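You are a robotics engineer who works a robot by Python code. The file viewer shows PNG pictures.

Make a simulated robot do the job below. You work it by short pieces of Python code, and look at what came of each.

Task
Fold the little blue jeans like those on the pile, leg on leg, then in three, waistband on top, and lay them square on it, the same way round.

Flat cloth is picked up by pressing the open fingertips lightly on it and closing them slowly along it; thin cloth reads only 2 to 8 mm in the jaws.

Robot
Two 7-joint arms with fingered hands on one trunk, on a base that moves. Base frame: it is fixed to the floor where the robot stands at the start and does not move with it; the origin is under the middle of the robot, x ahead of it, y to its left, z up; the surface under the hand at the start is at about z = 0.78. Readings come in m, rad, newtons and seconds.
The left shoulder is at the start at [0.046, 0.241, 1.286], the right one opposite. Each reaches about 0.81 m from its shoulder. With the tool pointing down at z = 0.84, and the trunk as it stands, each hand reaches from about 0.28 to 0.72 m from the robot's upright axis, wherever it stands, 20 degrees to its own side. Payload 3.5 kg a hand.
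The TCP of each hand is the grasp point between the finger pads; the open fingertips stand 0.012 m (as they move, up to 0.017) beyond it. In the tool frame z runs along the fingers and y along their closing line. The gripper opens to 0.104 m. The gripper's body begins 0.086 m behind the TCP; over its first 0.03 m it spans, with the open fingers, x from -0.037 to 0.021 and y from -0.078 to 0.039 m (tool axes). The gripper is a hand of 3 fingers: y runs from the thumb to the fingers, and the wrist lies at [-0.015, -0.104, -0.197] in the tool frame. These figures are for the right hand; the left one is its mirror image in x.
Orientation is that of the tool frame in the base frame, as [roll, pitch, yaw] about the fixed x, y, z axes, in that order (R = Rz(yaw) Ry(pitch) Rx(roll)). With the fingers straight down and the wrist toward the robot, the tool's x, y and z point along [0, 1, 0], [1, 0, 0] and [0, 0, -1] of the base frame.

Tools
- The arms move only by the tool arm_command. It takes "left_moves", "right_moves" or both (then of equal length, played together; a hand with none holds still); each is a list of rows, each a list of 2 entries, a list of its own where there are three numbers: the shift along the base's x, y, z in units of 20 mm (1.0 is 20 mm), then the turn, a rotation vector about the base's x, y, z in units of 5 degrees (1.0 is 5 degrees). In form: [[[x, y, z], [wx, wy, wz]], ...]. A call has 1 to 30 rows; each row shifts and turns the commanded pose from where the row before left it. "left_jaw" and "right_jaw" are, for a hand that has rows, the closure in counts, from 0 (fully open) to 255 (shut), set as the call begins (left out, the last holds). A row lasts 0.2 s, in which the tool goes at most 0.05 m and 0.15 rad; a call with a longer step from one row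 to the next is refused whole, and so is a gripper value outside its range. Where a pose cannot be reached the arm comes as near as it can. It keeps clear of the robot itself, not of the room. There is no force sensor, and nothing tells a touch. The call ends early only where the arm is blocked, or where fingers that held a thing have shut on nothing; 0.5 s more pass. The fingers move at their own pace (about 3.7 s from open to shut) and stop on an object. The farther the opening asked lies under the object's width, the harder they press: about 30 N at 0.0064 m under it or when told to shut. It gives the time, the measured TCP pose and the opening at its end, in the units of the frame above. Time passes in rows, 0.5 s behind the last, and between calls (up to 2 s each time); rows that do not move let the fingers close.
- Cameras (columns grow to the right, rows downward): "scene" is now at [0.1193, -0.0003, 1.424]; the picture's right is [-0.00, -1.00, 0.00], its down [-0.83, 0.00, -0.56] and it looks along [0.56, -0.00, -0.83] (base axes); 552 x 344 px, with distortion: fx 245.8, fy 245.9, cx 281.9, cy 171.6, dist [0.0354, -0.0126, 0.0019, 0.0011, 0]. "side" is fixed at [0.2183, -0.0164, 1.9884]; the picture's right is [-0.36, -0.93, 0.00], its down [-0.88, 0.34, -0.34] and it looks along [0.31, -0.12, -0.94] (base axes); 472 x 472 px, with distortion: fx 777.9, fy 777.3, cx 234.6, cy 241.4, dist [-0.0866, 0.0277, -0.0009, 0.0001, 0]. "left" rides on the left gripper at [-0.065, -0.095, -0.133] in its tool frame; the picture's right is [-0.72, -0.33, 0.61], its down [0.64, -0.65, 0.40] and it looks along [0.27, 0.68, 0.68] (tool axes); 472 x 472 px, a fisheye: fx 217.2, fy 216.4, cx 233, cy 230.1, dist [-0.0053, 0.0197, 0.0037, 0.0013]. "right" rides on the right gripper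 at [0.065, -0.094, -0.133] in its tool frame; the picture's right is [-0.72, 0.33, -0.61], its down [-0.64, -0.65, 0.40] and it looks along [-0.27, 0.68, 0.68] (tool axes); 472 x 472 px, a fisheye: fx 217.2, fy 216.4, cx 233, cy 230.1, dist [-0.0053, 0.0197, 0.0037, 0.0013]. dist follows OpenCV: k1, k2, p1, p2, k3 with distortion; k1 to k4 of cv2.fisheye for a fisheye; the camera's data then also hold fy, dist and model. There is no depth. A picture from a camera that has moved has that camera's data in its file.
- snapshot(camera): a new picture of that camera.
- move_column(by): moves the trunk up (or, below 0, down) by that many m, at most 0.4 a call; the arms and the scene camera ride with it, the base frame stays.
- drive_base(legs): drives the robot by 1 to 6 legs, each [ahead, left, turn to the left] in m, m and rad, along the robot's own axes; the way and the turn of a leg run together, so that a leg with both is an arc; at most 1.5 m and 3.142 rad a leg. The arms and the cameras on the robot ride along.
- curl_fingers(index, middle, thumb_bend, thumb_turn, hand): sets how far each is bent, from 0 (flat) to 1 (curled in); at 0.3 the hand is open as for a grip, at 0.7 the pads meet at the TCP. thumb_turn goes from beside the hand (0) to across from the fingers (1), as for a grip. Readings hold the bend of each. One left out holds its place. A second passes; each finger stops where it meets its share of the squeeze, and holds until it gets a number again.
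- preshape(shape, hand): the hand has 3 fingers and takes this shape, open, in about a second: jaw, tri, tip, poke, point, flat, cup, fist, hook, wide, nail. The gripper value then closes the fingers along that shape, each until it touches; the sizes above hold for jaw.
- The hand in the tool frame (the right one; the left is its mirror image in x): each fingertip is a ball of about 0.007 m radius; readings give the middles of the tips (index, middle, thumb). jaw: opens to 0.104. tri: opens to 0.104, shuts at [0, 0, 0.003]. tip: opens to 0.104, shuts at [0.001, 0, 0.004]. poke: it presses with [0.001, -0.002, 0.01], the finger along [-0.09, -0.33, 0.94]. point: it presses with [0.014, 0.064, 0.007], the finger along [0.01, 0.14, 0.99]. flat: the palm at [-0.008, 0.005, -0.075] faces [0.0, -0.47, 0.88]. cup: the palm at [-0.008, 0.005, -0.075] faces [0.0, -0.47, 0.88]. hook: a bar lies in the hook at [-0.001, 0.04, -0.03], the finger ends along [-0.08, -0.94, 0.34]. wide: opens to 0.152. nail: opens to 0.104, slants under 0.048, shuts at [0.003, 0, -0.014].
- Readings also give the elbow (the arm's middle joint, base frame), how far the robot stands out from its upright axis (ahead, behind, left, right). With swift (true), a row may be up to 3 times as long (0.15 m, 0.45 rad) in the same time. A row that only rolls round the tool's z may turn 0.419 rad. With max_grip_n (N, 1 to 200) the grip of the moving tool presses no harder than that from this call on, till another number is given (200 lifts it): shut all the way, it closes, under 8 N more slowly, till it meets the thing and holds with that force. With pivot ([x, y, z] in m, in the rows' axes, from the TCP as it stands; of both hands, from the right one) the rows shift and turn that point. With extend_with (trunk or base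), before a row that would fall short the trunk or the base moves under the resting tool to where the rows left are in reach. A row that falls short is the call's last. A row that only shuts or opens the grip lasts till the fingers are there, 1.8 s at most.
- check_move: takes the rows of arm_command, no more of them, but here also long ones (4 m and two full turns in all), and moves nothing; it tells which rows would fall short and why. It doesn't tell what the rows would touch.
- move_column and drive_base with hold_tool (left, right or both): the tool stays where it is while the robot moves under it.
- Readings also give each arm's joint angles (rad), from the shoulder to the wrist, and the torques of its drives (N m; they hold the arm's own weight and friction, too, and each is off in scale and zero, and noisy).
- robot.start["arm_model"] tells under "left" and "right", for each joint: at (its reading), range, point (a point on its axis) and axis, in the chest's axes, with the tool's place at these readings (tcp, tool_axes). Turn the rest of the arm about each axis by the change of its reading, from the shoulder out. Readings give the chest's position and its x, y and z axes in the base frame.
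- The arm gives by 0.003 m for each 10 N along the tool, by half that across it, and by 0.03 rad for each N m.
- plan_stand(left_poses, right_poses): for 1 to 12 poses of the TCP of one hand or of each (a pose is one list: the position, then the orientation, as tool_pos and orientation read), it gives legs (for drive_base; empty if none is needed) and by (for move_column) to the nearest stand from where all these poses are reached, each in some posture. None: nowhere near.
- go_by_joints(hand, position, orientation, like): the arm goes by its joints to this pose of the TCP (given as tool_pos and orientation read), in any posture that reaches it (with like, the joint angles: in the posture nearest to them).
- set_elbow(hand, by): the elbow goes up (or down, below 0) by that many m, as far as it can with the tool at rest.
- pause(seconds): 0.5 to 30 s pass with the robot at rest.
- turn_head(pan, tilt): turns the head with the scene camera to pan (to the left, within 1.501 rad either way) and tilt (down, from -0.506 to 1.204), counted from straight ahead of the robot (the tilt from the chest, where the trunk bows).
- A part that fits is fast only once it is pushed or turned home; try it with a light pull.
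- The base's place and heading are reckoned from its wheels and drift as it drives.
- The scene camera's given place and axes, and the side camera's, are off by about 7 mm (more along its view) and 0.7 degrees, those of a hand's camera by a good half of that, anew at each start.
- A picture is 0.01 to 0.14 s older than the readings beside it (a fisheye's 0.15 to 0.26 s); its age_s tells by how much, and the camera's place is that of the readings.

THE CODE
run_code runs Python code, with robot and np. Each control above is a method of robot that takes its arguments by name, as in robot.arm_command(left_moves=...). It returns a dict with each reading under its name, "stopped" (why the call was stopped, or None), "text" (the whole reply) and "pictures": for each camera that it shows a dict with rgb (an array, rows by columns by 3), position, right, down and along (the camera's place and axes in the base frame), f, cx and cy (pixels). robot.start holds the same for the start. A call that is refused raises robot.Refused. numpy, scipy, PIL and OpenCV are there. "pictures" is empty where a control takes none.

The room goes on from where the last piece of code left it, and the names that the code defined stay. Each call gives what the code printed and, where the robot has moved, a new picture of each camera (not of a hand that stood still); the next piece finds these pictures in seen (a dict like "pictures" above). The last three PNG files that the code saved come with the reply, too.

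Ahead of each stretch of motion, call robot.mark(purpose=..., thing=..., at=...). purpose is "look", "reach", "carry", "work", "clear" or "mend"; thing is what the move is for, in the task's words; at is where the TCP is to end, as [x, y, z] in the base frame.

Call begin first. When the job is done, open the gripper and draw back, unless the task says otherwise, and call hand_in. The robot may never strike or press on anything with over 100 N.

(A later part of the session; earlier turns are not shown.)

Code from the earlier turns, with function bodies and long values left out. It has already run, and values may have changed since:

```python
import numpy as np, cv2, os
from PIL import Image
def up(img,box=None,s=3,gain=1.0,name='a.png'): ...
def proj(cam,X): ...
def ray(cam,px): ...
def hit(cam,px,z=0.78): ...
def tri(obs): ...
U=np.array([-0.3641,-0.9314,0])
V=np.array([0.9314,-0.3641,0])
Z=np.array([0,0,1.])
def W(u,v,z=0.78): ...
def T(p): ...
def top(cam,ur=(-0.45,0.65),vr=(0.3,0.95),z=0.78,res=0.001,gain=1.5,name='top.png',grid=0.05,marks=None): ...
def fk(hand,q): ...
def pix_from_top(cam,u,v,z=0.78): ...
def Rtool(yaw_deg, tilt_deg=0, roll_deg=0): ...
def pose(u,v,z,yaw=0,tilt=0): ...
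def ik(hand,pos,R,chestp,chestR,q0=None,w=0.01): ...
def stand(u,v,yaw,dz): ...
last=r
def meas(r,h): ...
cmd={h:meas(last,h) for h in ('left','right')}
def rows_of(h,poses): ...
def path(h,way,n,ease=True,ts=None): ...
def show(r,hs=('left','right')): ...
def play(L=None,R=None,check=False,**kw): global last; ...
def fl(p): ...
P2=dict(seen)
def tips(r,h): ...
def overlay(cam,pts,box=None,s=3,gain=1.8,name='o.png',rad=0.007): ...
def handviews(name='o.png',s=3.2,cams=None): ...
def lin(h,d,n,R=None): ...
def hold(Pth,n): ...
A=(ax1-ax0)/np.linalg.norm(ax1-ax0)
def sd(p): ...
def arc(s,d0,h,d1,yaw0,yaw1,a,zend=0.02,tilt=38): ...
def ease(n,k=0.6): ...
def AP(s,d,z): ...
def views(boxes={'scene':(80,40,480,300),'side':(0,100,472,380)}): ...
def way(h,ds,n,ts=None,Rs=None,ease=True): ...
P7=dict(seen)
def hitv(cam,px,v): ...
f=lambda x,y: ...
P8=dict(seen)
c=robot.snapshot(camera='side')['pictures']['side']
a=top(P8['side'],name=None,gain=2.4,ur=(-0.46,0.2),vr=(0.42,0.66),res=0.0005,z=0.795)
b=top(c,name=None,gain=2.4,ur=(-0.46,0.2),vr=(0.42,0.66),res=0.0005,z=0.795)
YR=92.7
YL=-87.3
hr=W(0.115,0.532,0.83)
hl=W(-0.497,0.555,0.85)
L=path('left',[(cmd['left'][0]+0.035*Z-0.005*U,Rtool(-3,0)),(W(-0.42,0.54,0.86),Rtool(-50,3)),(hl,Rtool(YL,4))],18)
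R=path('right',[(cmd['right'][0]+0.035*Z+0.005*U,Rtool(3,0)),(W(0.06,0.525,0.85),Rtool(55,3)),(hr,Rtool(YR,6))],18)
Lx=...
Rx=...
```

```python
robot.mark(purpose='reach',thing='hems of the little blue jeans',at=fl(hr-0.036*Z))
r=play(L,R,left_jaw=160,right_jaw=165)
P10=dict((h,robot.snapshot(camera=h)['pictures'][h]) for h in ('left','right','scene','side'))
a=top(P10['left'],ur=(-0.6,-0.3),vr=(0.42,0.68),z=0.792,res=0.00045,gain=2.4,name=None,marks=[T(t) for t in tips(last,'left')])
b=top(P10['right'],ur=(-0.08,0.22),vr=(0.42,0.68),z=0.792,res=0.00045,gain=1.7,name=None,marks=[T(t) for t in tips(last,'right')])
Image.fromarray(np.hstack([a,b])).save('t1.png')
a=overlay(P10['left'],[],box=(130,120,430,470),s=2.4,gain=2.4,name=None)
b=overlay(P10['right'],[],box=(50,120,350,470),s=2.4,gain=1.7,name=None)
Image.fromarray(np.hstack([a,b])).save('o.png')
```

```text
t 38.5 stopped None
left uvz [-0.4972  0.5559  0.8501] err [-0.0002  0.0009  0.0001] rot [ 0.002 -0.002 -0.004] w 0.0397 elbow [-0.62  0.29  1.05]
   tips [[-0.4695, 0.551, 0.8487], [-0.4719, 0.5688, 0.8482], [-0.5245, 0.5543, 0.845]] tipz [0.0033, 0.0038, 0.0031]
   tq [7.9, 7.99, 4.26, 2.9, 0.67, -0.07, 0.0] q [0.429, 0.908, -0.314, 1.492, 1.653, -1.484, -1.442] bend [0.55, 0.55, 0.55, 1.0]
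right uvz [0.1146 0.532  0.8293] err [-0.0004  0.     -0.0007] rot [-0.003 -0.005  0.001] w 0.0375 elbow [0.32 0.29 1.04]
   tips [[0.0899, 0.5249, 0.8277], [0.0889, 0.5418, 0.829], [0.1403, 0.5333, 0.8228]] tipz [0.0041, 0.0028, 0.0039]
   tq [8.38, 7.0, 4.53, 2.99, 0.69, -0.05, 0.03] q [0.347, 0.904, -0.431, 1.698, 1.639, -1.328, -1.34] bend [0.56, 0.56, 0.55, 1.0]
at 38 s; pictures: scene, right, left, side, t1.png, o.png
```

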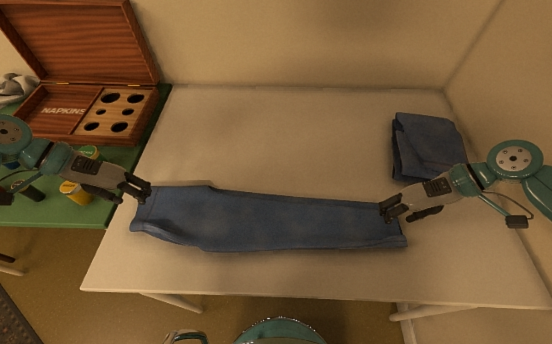

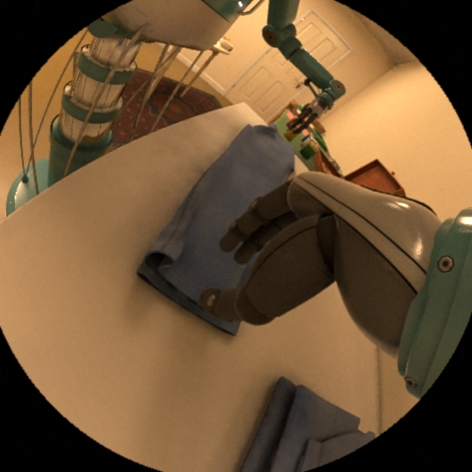

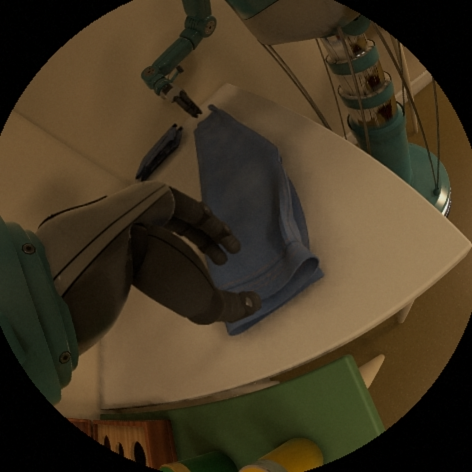

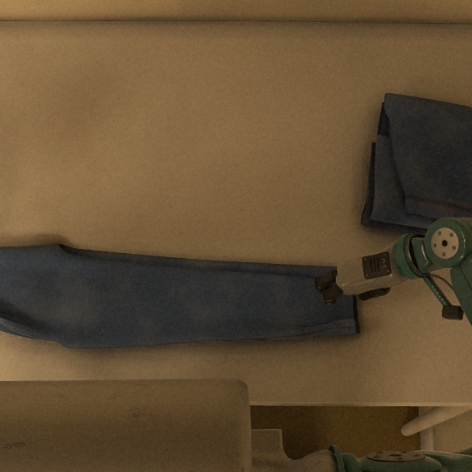

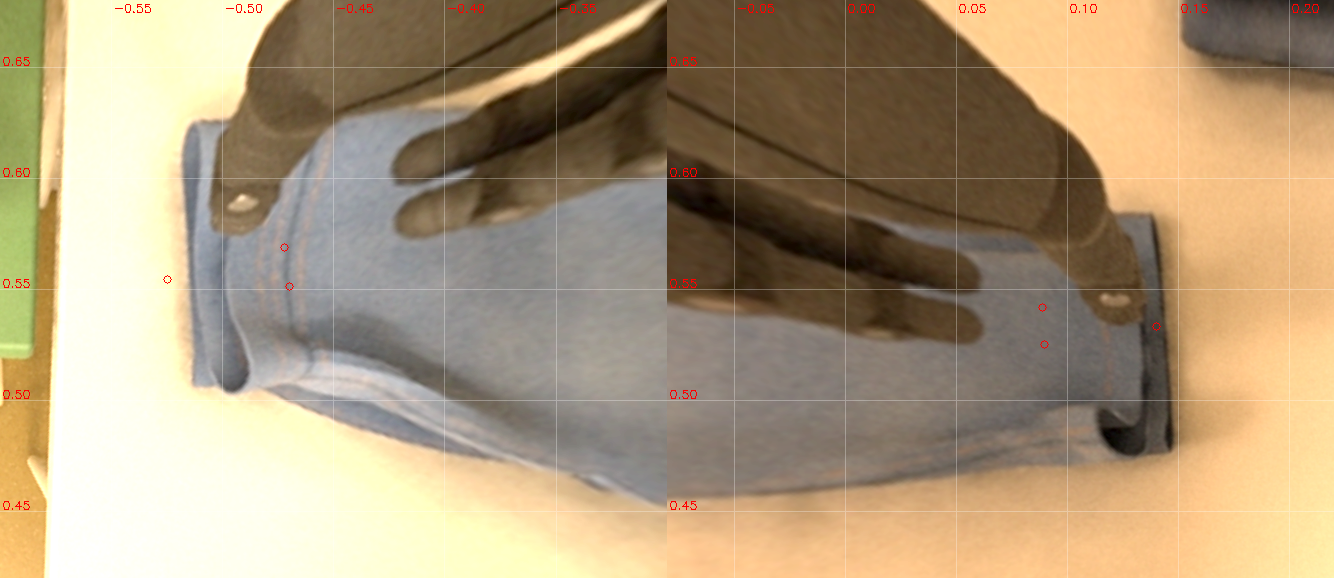

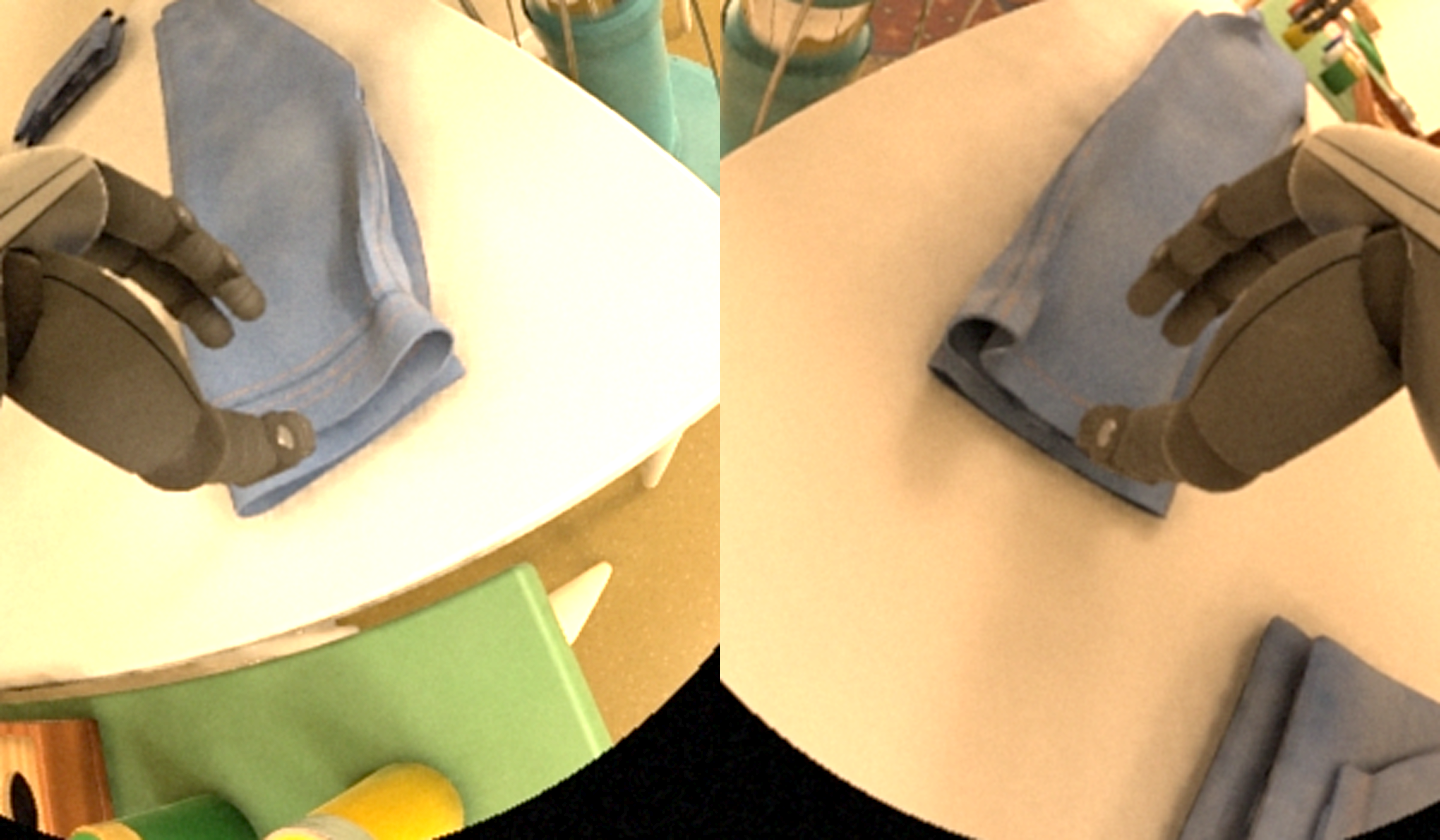

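```python
print(last['stands out'],T(np.array(list(last['robot x, y, heading'][:2])+[0])))
hr=W(0.1205,0.533,0.7935)
R=path('right',[(hr+0.012*Z,Rtool(YR,6)),(hr,Rtool(YR,6))],6)
r=play(None,R); print(r['stands out'])
handviews(cams={'right':robot.snapshot(camera='right')['pictures']['right']});
```

```text
[0.47, 0.24, 0.54, 0.54] [-0.1482007   0.15058476  0.        ]
t 40.1 stopped None
right uvz [0.1196 0.5334 0.7945] err [-0.0009  0.0003  0.001 ] rot [-0.004 -0.007 -0.   ] w 0.0381 elbow [0.31 0.29 1.03]
   tips [[0.0949, 0.5263, 0.7928], [0.094, 0.5432, 0.7941], [0.1454, 0.5346, 0.7881]] tipz [0.0041, 0.0028, 0.0039]
   tq [6.73, 7.02, 2.99, 2.53, 0.04, 0.09, 0.01] q [0.339, 0.857, -0.456, 1.59, 1.613, -1.304, -1.436] bend [0.56, 0.57, 0.55, 1.0]
[0.46, 0.24, 0.54, 0.53]
at 40 s; pictures: scene, right, side, o.png
```

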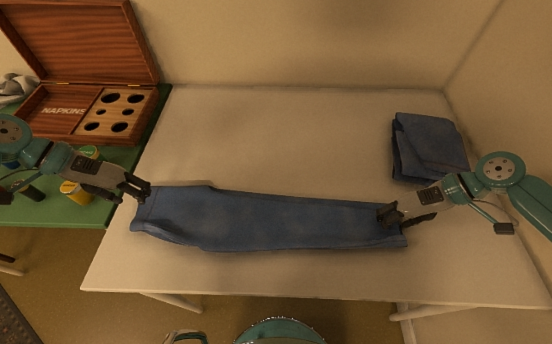

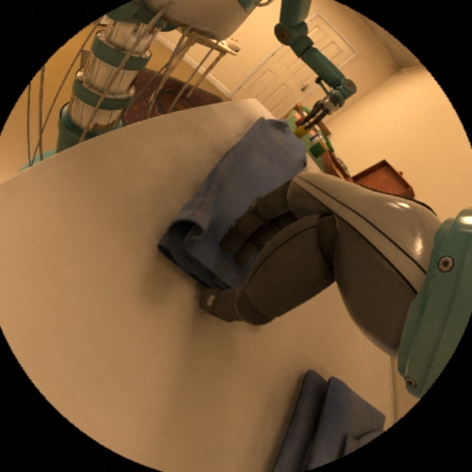

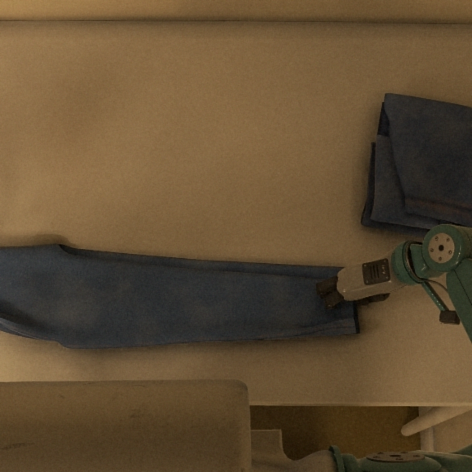

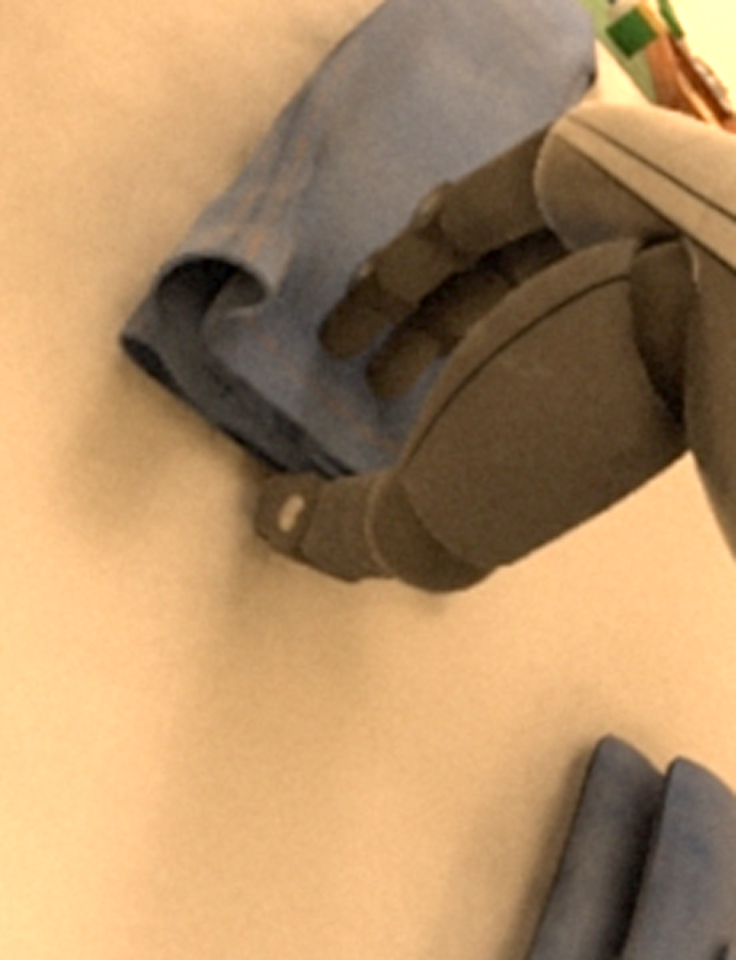

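```python
robot.mark(purpose='work',thing='hems of the little blue jeans',at=fl(W(-0.22,0.52,0.815)))
R=hold(lin('right',-0.016*A-0.001*Z,7,R=Rtool(YR,14)),2)
r=play(None,R,right_jaw=255,max_grip_n=12)
handviews(cams={'right':robot.snapshot(camera='right')['pictures']['right']});
```

```text
t 42.5 stopped None
right uvz [0.1049 0.5337 0.7961] err [0.0004 0.0015 0.0036] rot [ 0.007 -0.008 -0.004] w 0.0 elbow [0.3  0.29 1.02]
   tips [[0.1043, 0.5298, 0.7933], [0.103, 0.5451, 0.7926], [0.1168, 0.5352, 0.7899]] tipz [0.0029, 0.0038, 0.0032]
   tq [4.41, 6.45, 2.23, 1.68, -0.41, 0.19, -0.07] q [0.312, 0.815, -0.41, 1.52, 1.726, -1.316, -1.543] bend [0.7, 0.72, 0.66, 1.0]
at 43 s; pictures: scene, right, side, o.png
```

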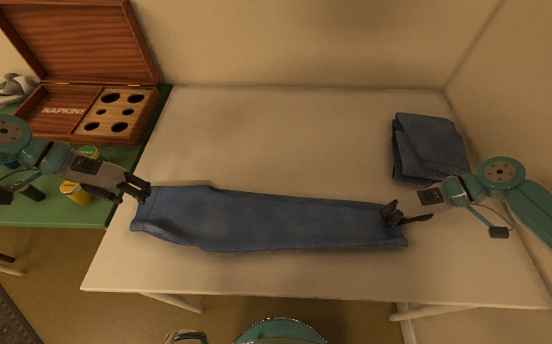

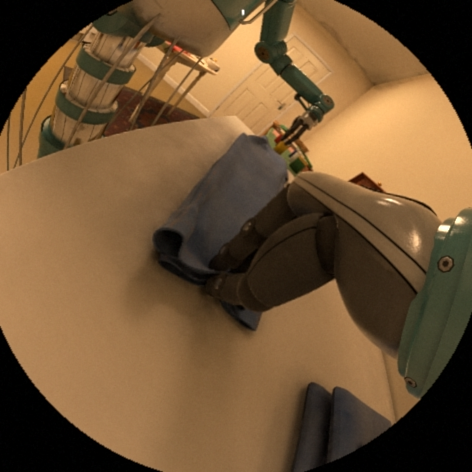

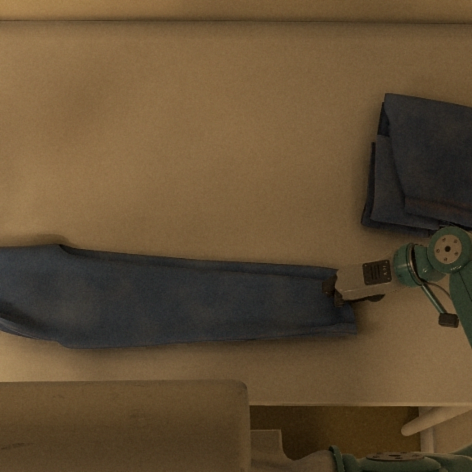

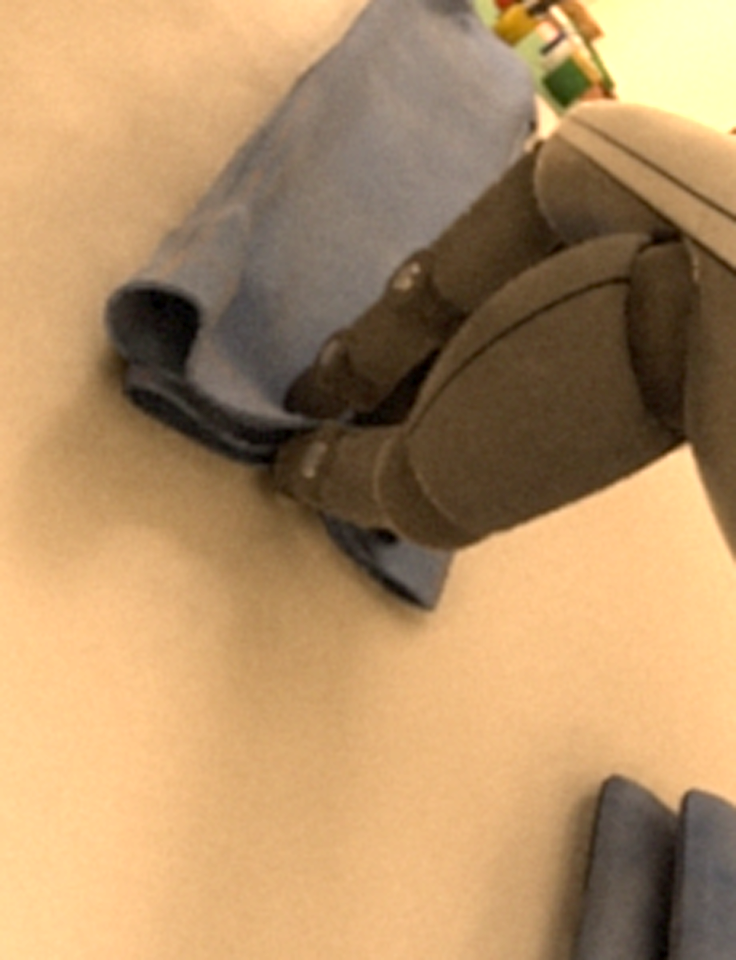

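```python
s0,d0=sd(cmd['right'][0]); print(s0,d0); sA=sd(W(-0.057,0.525))[0]; print(sA)
R=path('right',[(AP(s0-0.008,d0,0.825),Rtool(YR,14)),(AP(s0-0.045,d0,0.875),Rtool(YR,12))],7)
r=play(None,R)
c={'right':robot.snapshot(camera='right')['pictures']['right']}
overlay(c['right'],[],box=(60,120,350,440),s=3.4,gain=1.9,name='o.png');
up(robot.snapshot(camera='scene')['pictures']['scene']['rgb'],box=(280,150,460,280),s=6,gain=2,name='s.png')
```

```text
0.5820250684236329 -0.12964282631758517
0.42033884620831713
t 44.5 stopped None
right uvz [0.0586 0.5305 0.8749] err [-0.001   0.0003 -0.0001] rot [-0.002  0.002  0.001] w 0.0 elbow [0.31 0.3  1.03]
   tips [[0.0582, 0.5236, 0.872], [0.0581, 0.5424, 0.8708], [0.0714, 0.5324, 0.8681]] tipz [0.003, 0.004, 0.0039]
   tq [7.98, 6.3, 5.15, 3.21, 0.81, 0.1, 0.01] q [0.377, 0.862, -0.415, 1.827, 1.682, -1.321, -1.196] bend [0.71, 0.72, 0.68, 1.0]
at 45 s; pictures: scene, right, side, o.png, s.png
```

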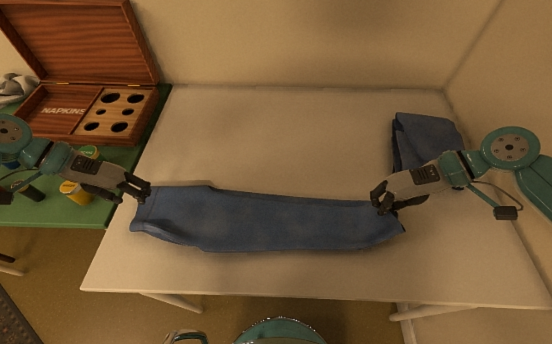

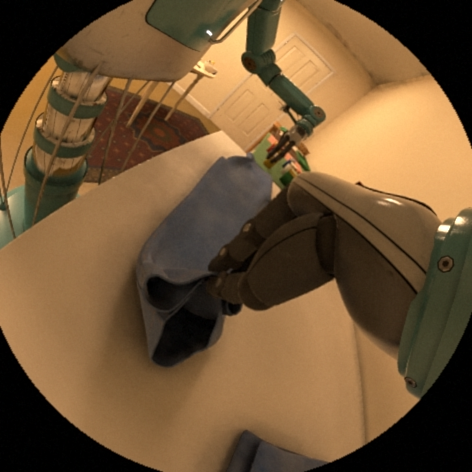

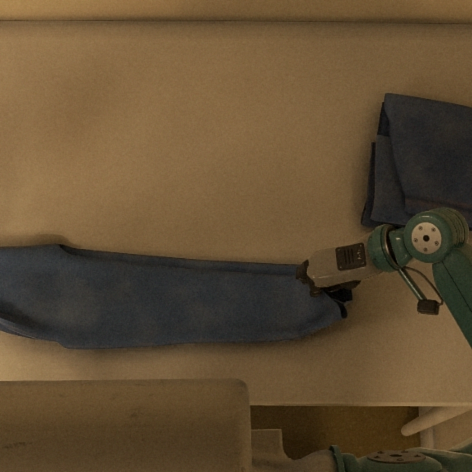

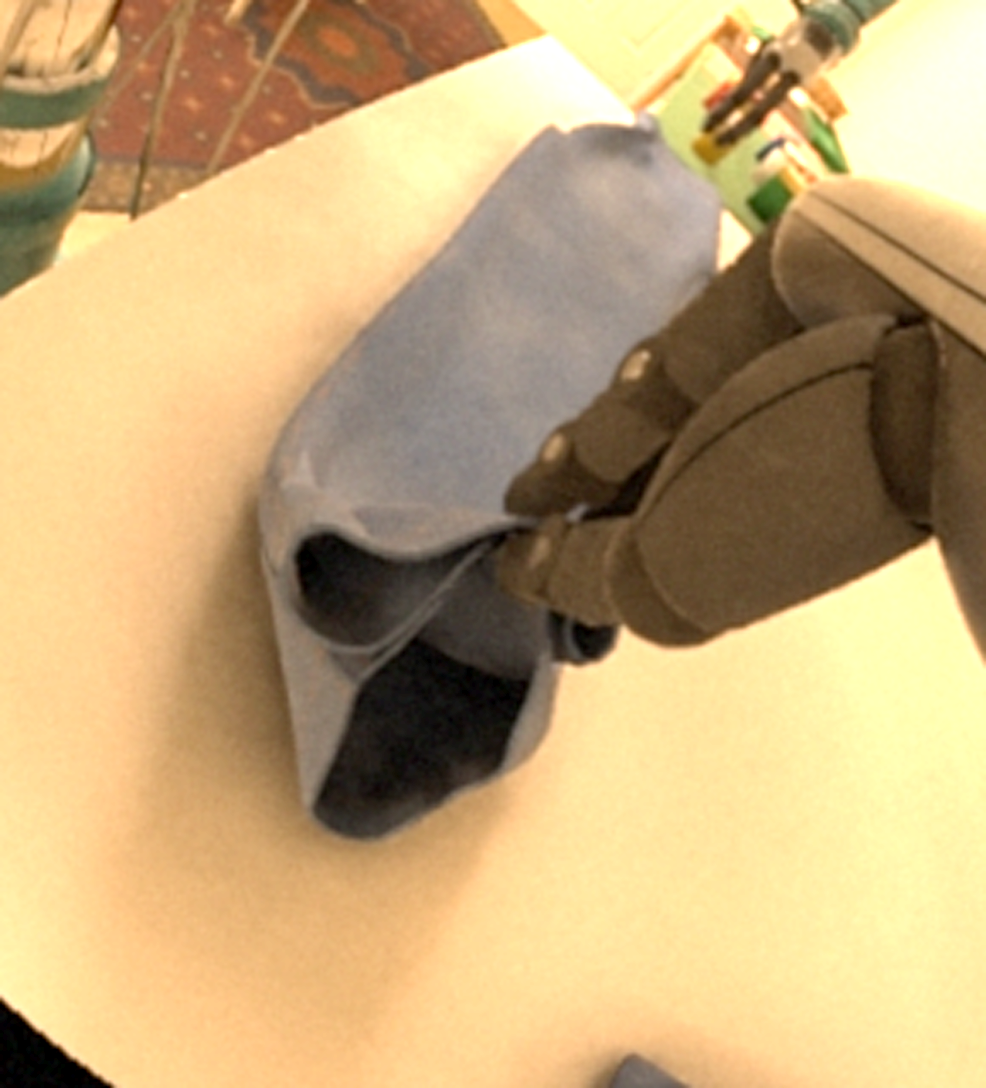

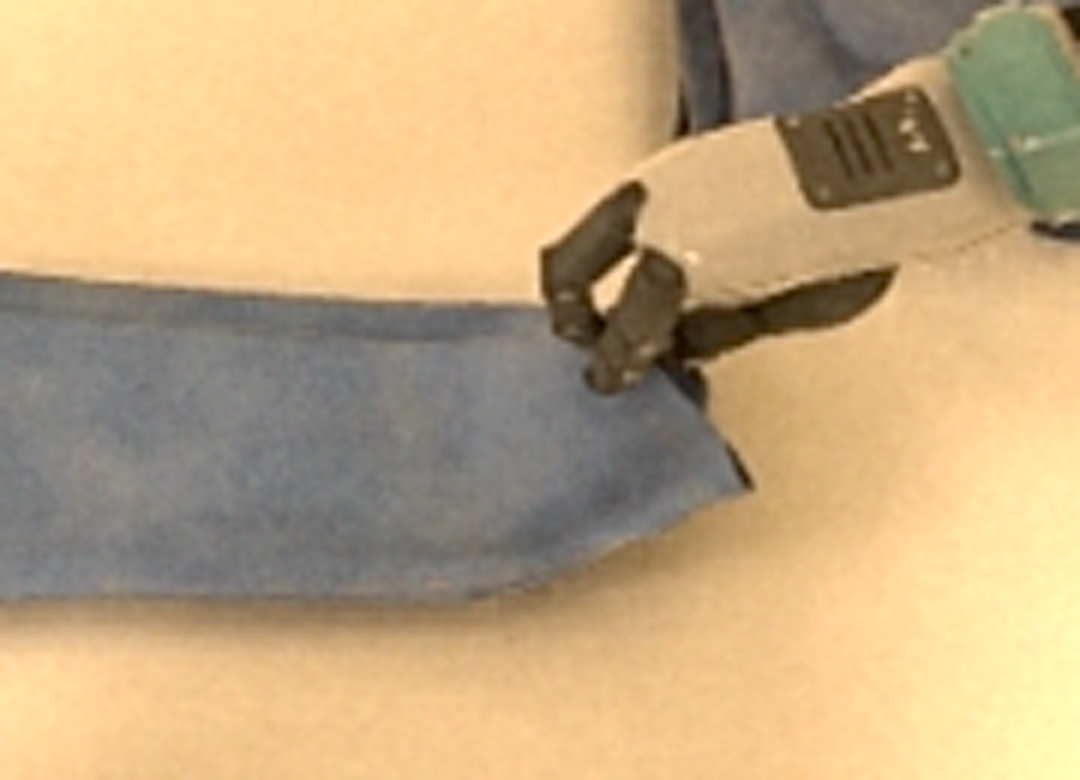

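```python
R=path('right',[(AP(sA+0.06,d0,0.922),Rtool(YR,7)),(AP(sA-0.01,d0,0.94),Rtool(YR,0)),(AP(sA-0.085,d0+0.001,0.918),Rtool(YR,-10)),(AP(sA-0.142,d0+0.002,0.868),Rtool(YR,-18)),(AP(sA-0.167,d0+0.003,0.826),Rtool(YR,-22))],18)
print(robot.check_move(right_moves=rows_of('right',R))['text'])
r=play(None,R)
c={'right':robot.snapshot(camera='right')['pictures']['right']}
overlay(c['right'],[],box=(60,120,400,470),s=3,gain=1.9,name='o.png');
c=views({'scene':(110,130,430,290),'side':(0,200,400,390)})
```

```text
every row is in reach
right fingertips at the last pose, as now bent (base frame): [[0.56, 0.02, 0.822], [0.576, 0.013, 0.822], [0.562, 0.006, 0.827]]
t 48.6 stopped None
right uvz [-0.2239  0.5202  0.825 ] err [ 0.0001  0.0006 -0.001 ] rot [-0.002 -0.002 -0.001] w 0.0 elbow [0.06 0.43 1.02]
   tips [[-0.2216, 0.5146, 0.8231], [-0.2221, 0.5323, 0.8216], [-0.2095, 0.5222, 0.8266]] tipz [0.0025, 0.004, 0.0039]
   tq [11.94, -5.06, 3.9, 3.98, 0.1, 0.17, 0.06] q [0.895, -0.014, -1.208, 1.454, 0.824, -1.504, -0.358] bend [0.71, 0.72, 0.68, 1.0]
at 49 s; pictures: scene, right, side, o.png, scene.png, side.png
```

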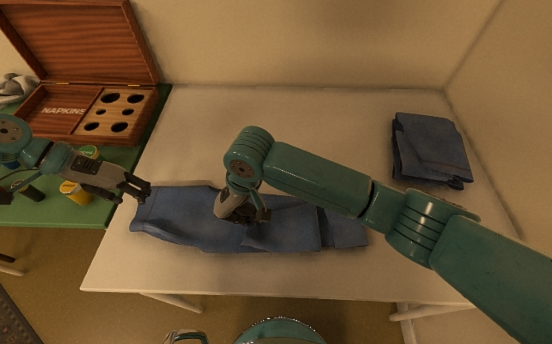

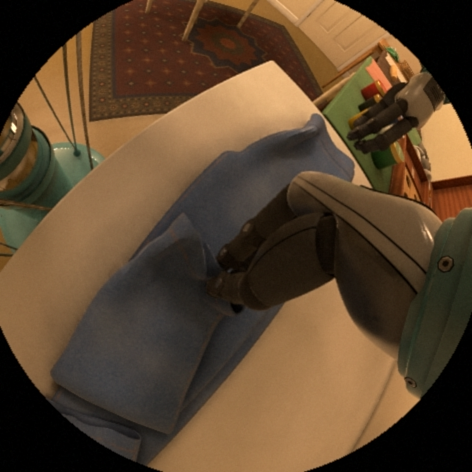

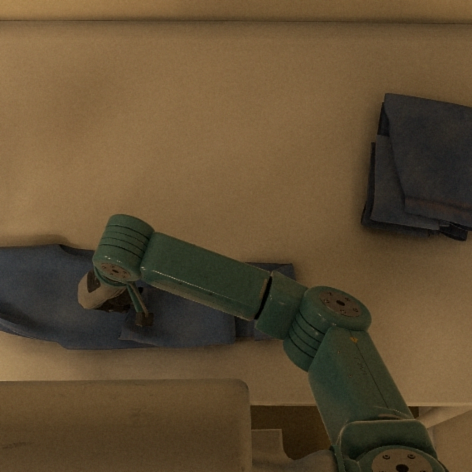

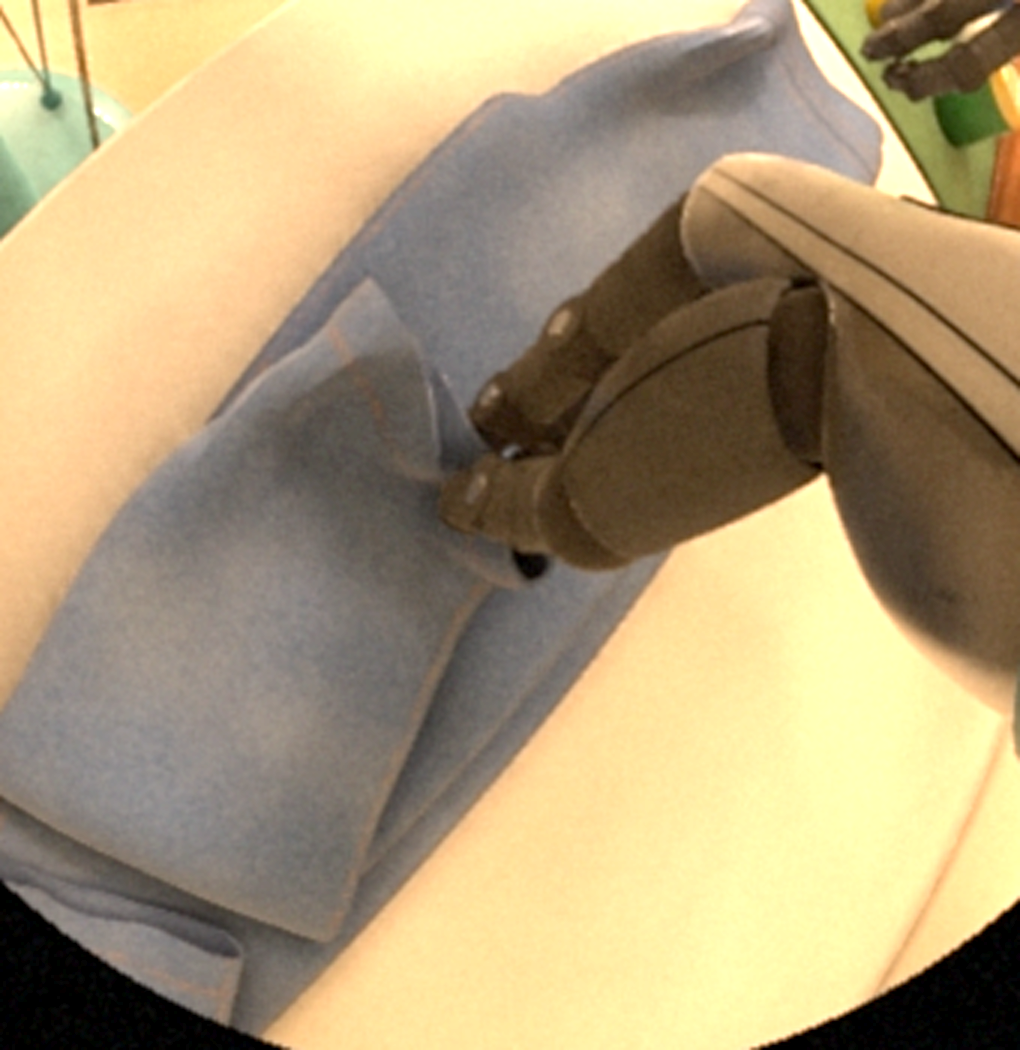

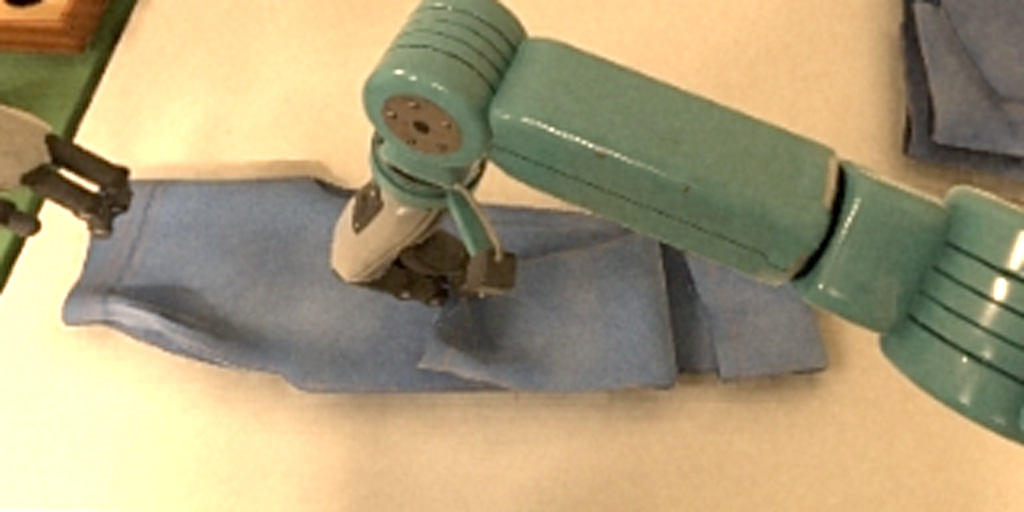

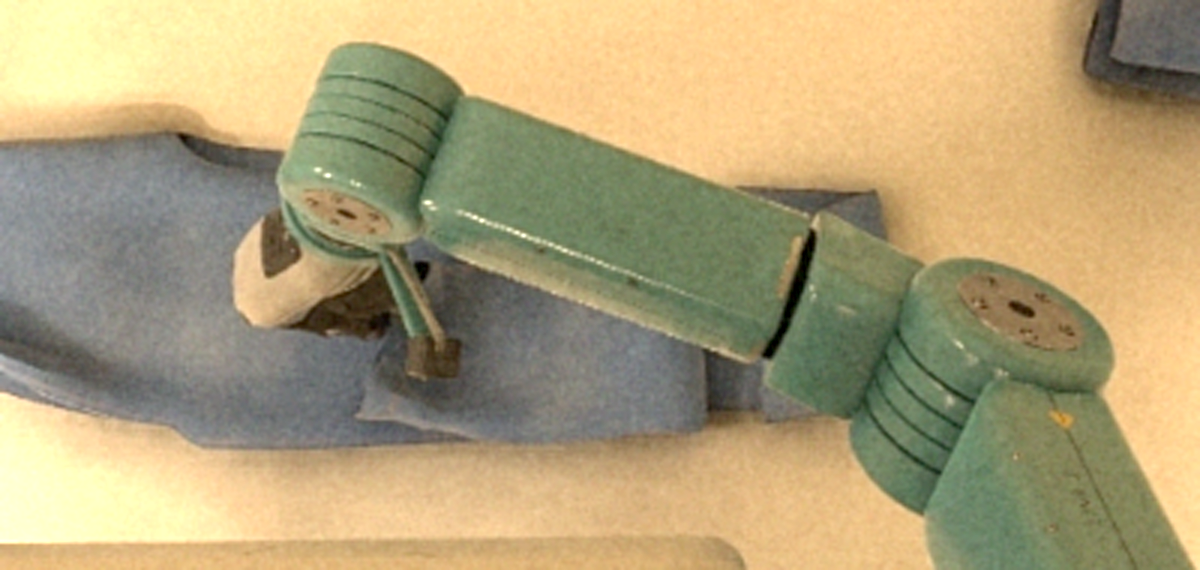

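```python
R=path('right',[(AP(sA-0.177,d0+0.006,0.812),Rtool(YR,-22))],3)
r=play(None,R)
robot.mark(purpose='clear',thing='upper hem of the little blue jeans',at=fl(AP(sA-0.195,d0+0.006,0.86)))
R=way('right',[0.004*Z-0.004*A,0.012*Z-0.022*A,0.05*Z-0.025*A],9,ts=[0,0.5,0.75,1],ease=False)
r=play(None,R,right_jaw=165)
robot.mark(purpose='mend',thing='lower hem of the little blue jeans',at=fl(W(-0.02,0.53,0.85)))
R=path('right',[(W(-0.13,0.525,0.875),Rtool(YR,-20)),(W(-0.03,0.53,0.86),Rtool(YR,-15))],9)
r=play(None,R); print(r['stands out'])
c={'right':robot.snapshot(camera='right')['pictures']['right']}
overlay(c['right'],[],box=(60,120,400,470),s=3,gain=1.9,name='o.png');
c=views({'scene':(110,130,430,290),'side':(0,200,400,390)})
```

```text
t 49.8 stopped None
right uvz [-0.2344  0.5224  0.8115] err [-0.0003  0.0003 -0.0005] rot [-0.002 -0.006 -0.001] w 0.0 elbow [0.05 0.44 1.03]
   tips [[-0.2321, 0.5168, 0.8097], [-0.2326, 0.5345, 0.8081], [-0.22, 0.5244, 0.8132]] tipz [0.0025, 0.004, 0.0039]
   tq [11.42, -4.38, 4.29, 4.14, 0.11, 0.1, 0.06] q [0.935, -0.04, -1.279, 1.372, 0.86, -1.429, -0.347] bend [0.71, 0.72, 0.68, 1.0]
t 53.0 stopped None
right uvz [-0.2589  0.5212  0.8619] err [ 0.0001  0.0003 -0.0001] rot [ 0.    -0.006 -0.003] w 0.0363 elbow [0.04 0.48 1.1 ]
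   tips [[-0.2805, 0.5145, 0.8485], [-0.2806, 0.5313, 0.8483], [-0.2325, 0.5223, 0.8696]] tipz [0.0041, 0.0045, 0.0029]
   tq [12.44, -3.82, 5.59, 2.24, 0.22, 0.27, -0.01] q [1.234, -0.072, -1.517, 1.388, 1.155, -1.318, -0.159] bend [0.56, 0.56, 0.56, 1.0]
t 55.2 stopped None
right uvz [-0.0302  0.5304  0.8598] err [-0.0002  0.0004 -0.0002] rot [ 0.003 -0.002 -0.   ] w 0.0363 elbow [0.27 0.43 1.1 ]
   tips [[-0.0533, 0.5236, 0.8492], [-0.0535, 0.5404, 0.849], [-0.003, 0.5316, 0.8641]] tipz [0.0041, 0.0045, 0.0029]
   tq [11.96, 0.83, 5.28, 2.08, 0.25, 0.16, 0.08] q [1.143, 0.737, -1.415, 1.951, 1.283, -1.169, -0.443] bend [0.56, 0.56, 0.56, 1.0]
[0.47, 0.24, 0.54, 0.49]
at 55 s; pictures: scene, right, side, o.png, scene.png, side.png
```

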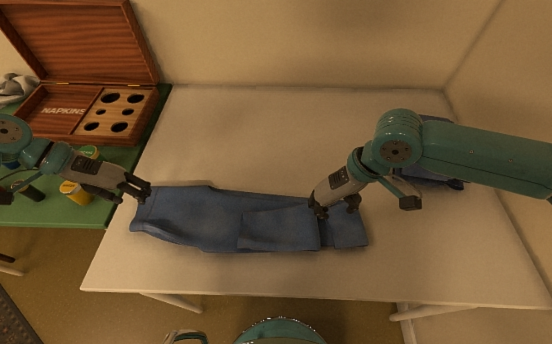

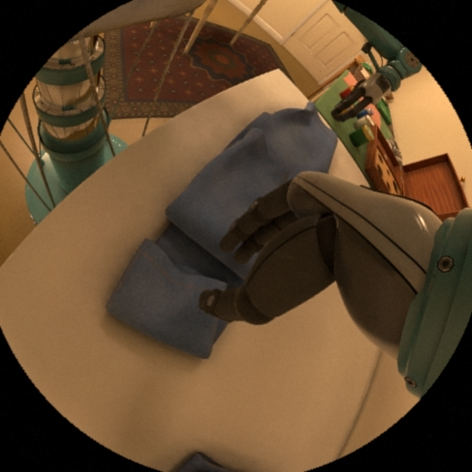

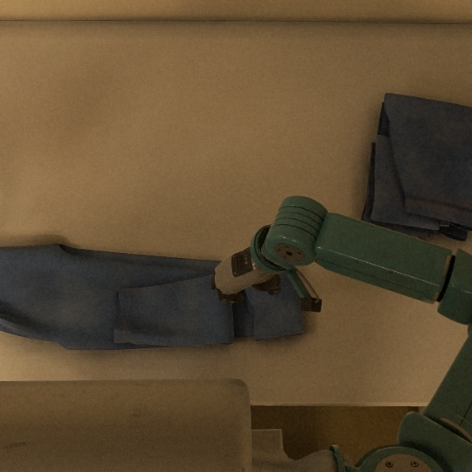

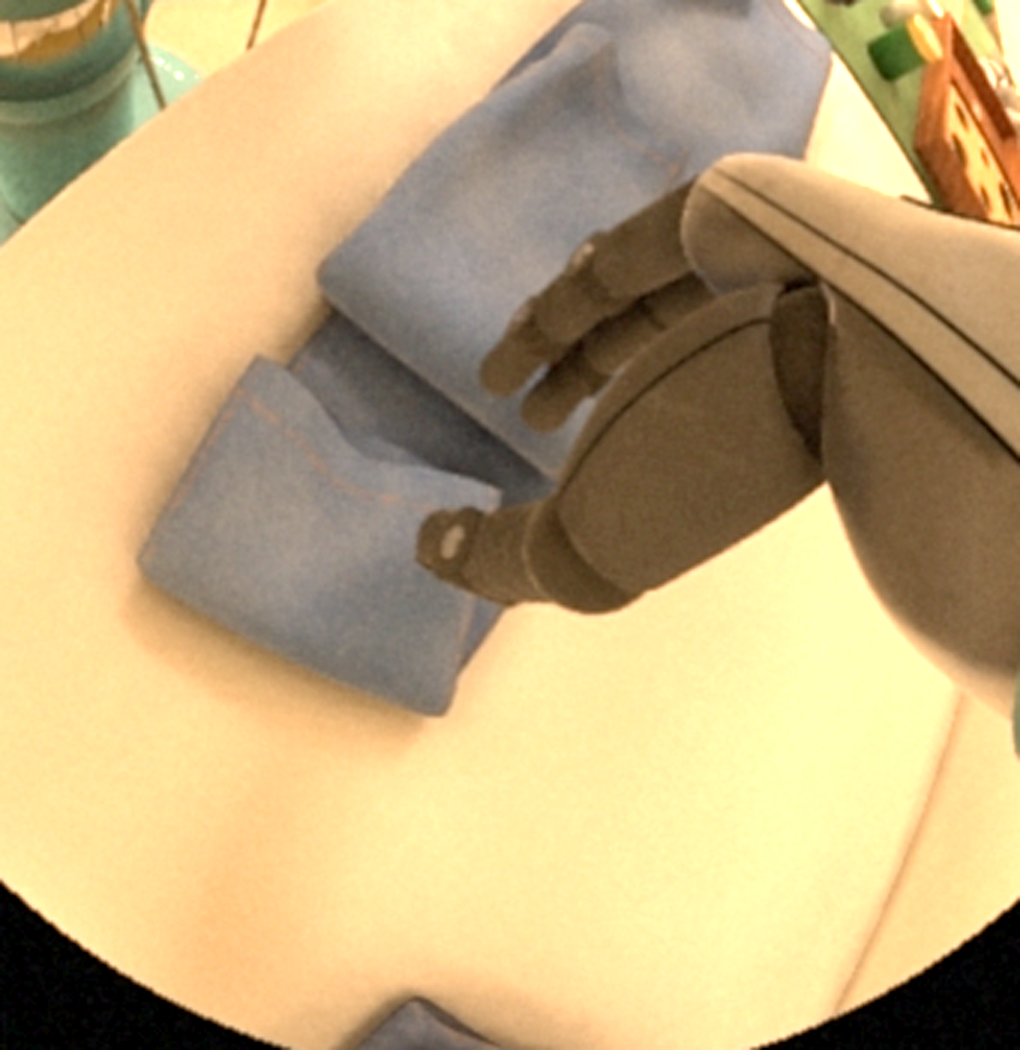

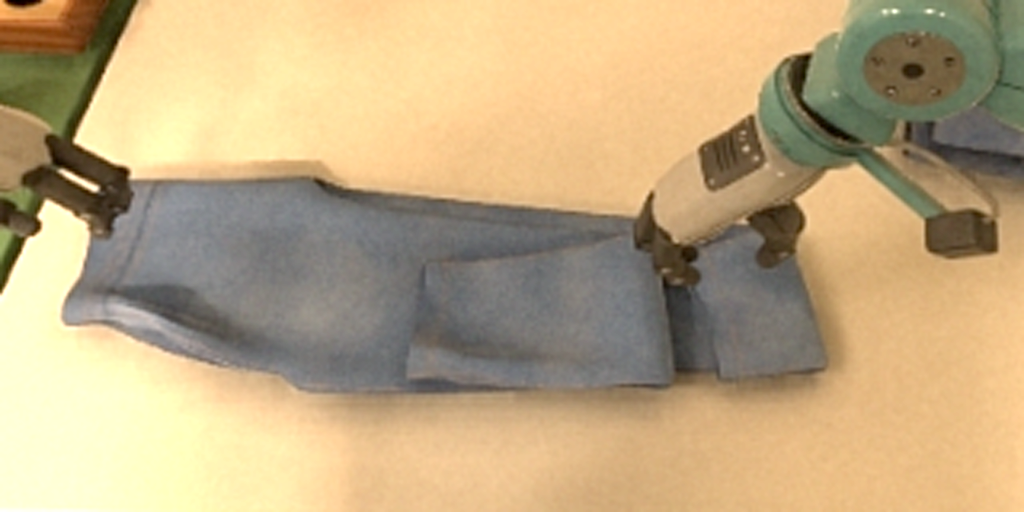

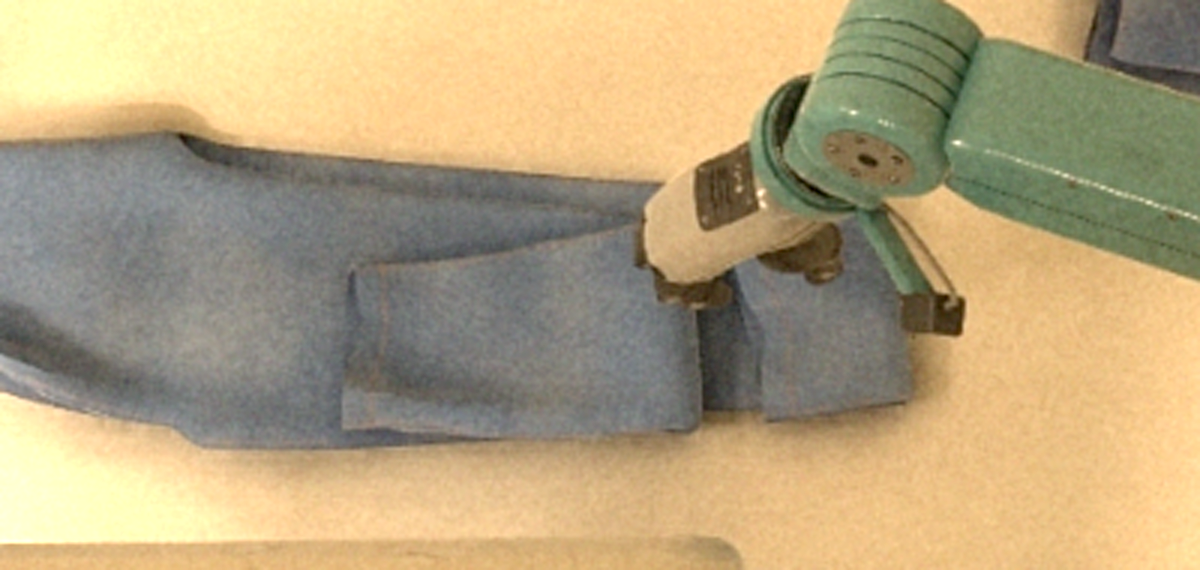

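```python
P11=dict(seen); P11['left']=robot.snapshot(camera='left')['pictures']['left']
k=dict(ur=(-0.28,0.12),vr=(0.43,0.63),res=0.0004,z=0.797,grid=0.02)
Image.fromarray(np.vstack([top(P11['side'],name=None,gain=2.4,**k),top(P11['scene'],name=None,gain=2.1,**k),top(P11['right'],name=None,gain=1.9,**k)])).save('t.png')
up(P11['left']['rgb'],box=(160,80,300,220),s=7,gain=2.6,name='l.png')
print(T(P11['right']['position']))
```

```text
[0.0287433 0.4675727 1.0128   ]
at 55 s; pictures: t.png, l.png
```

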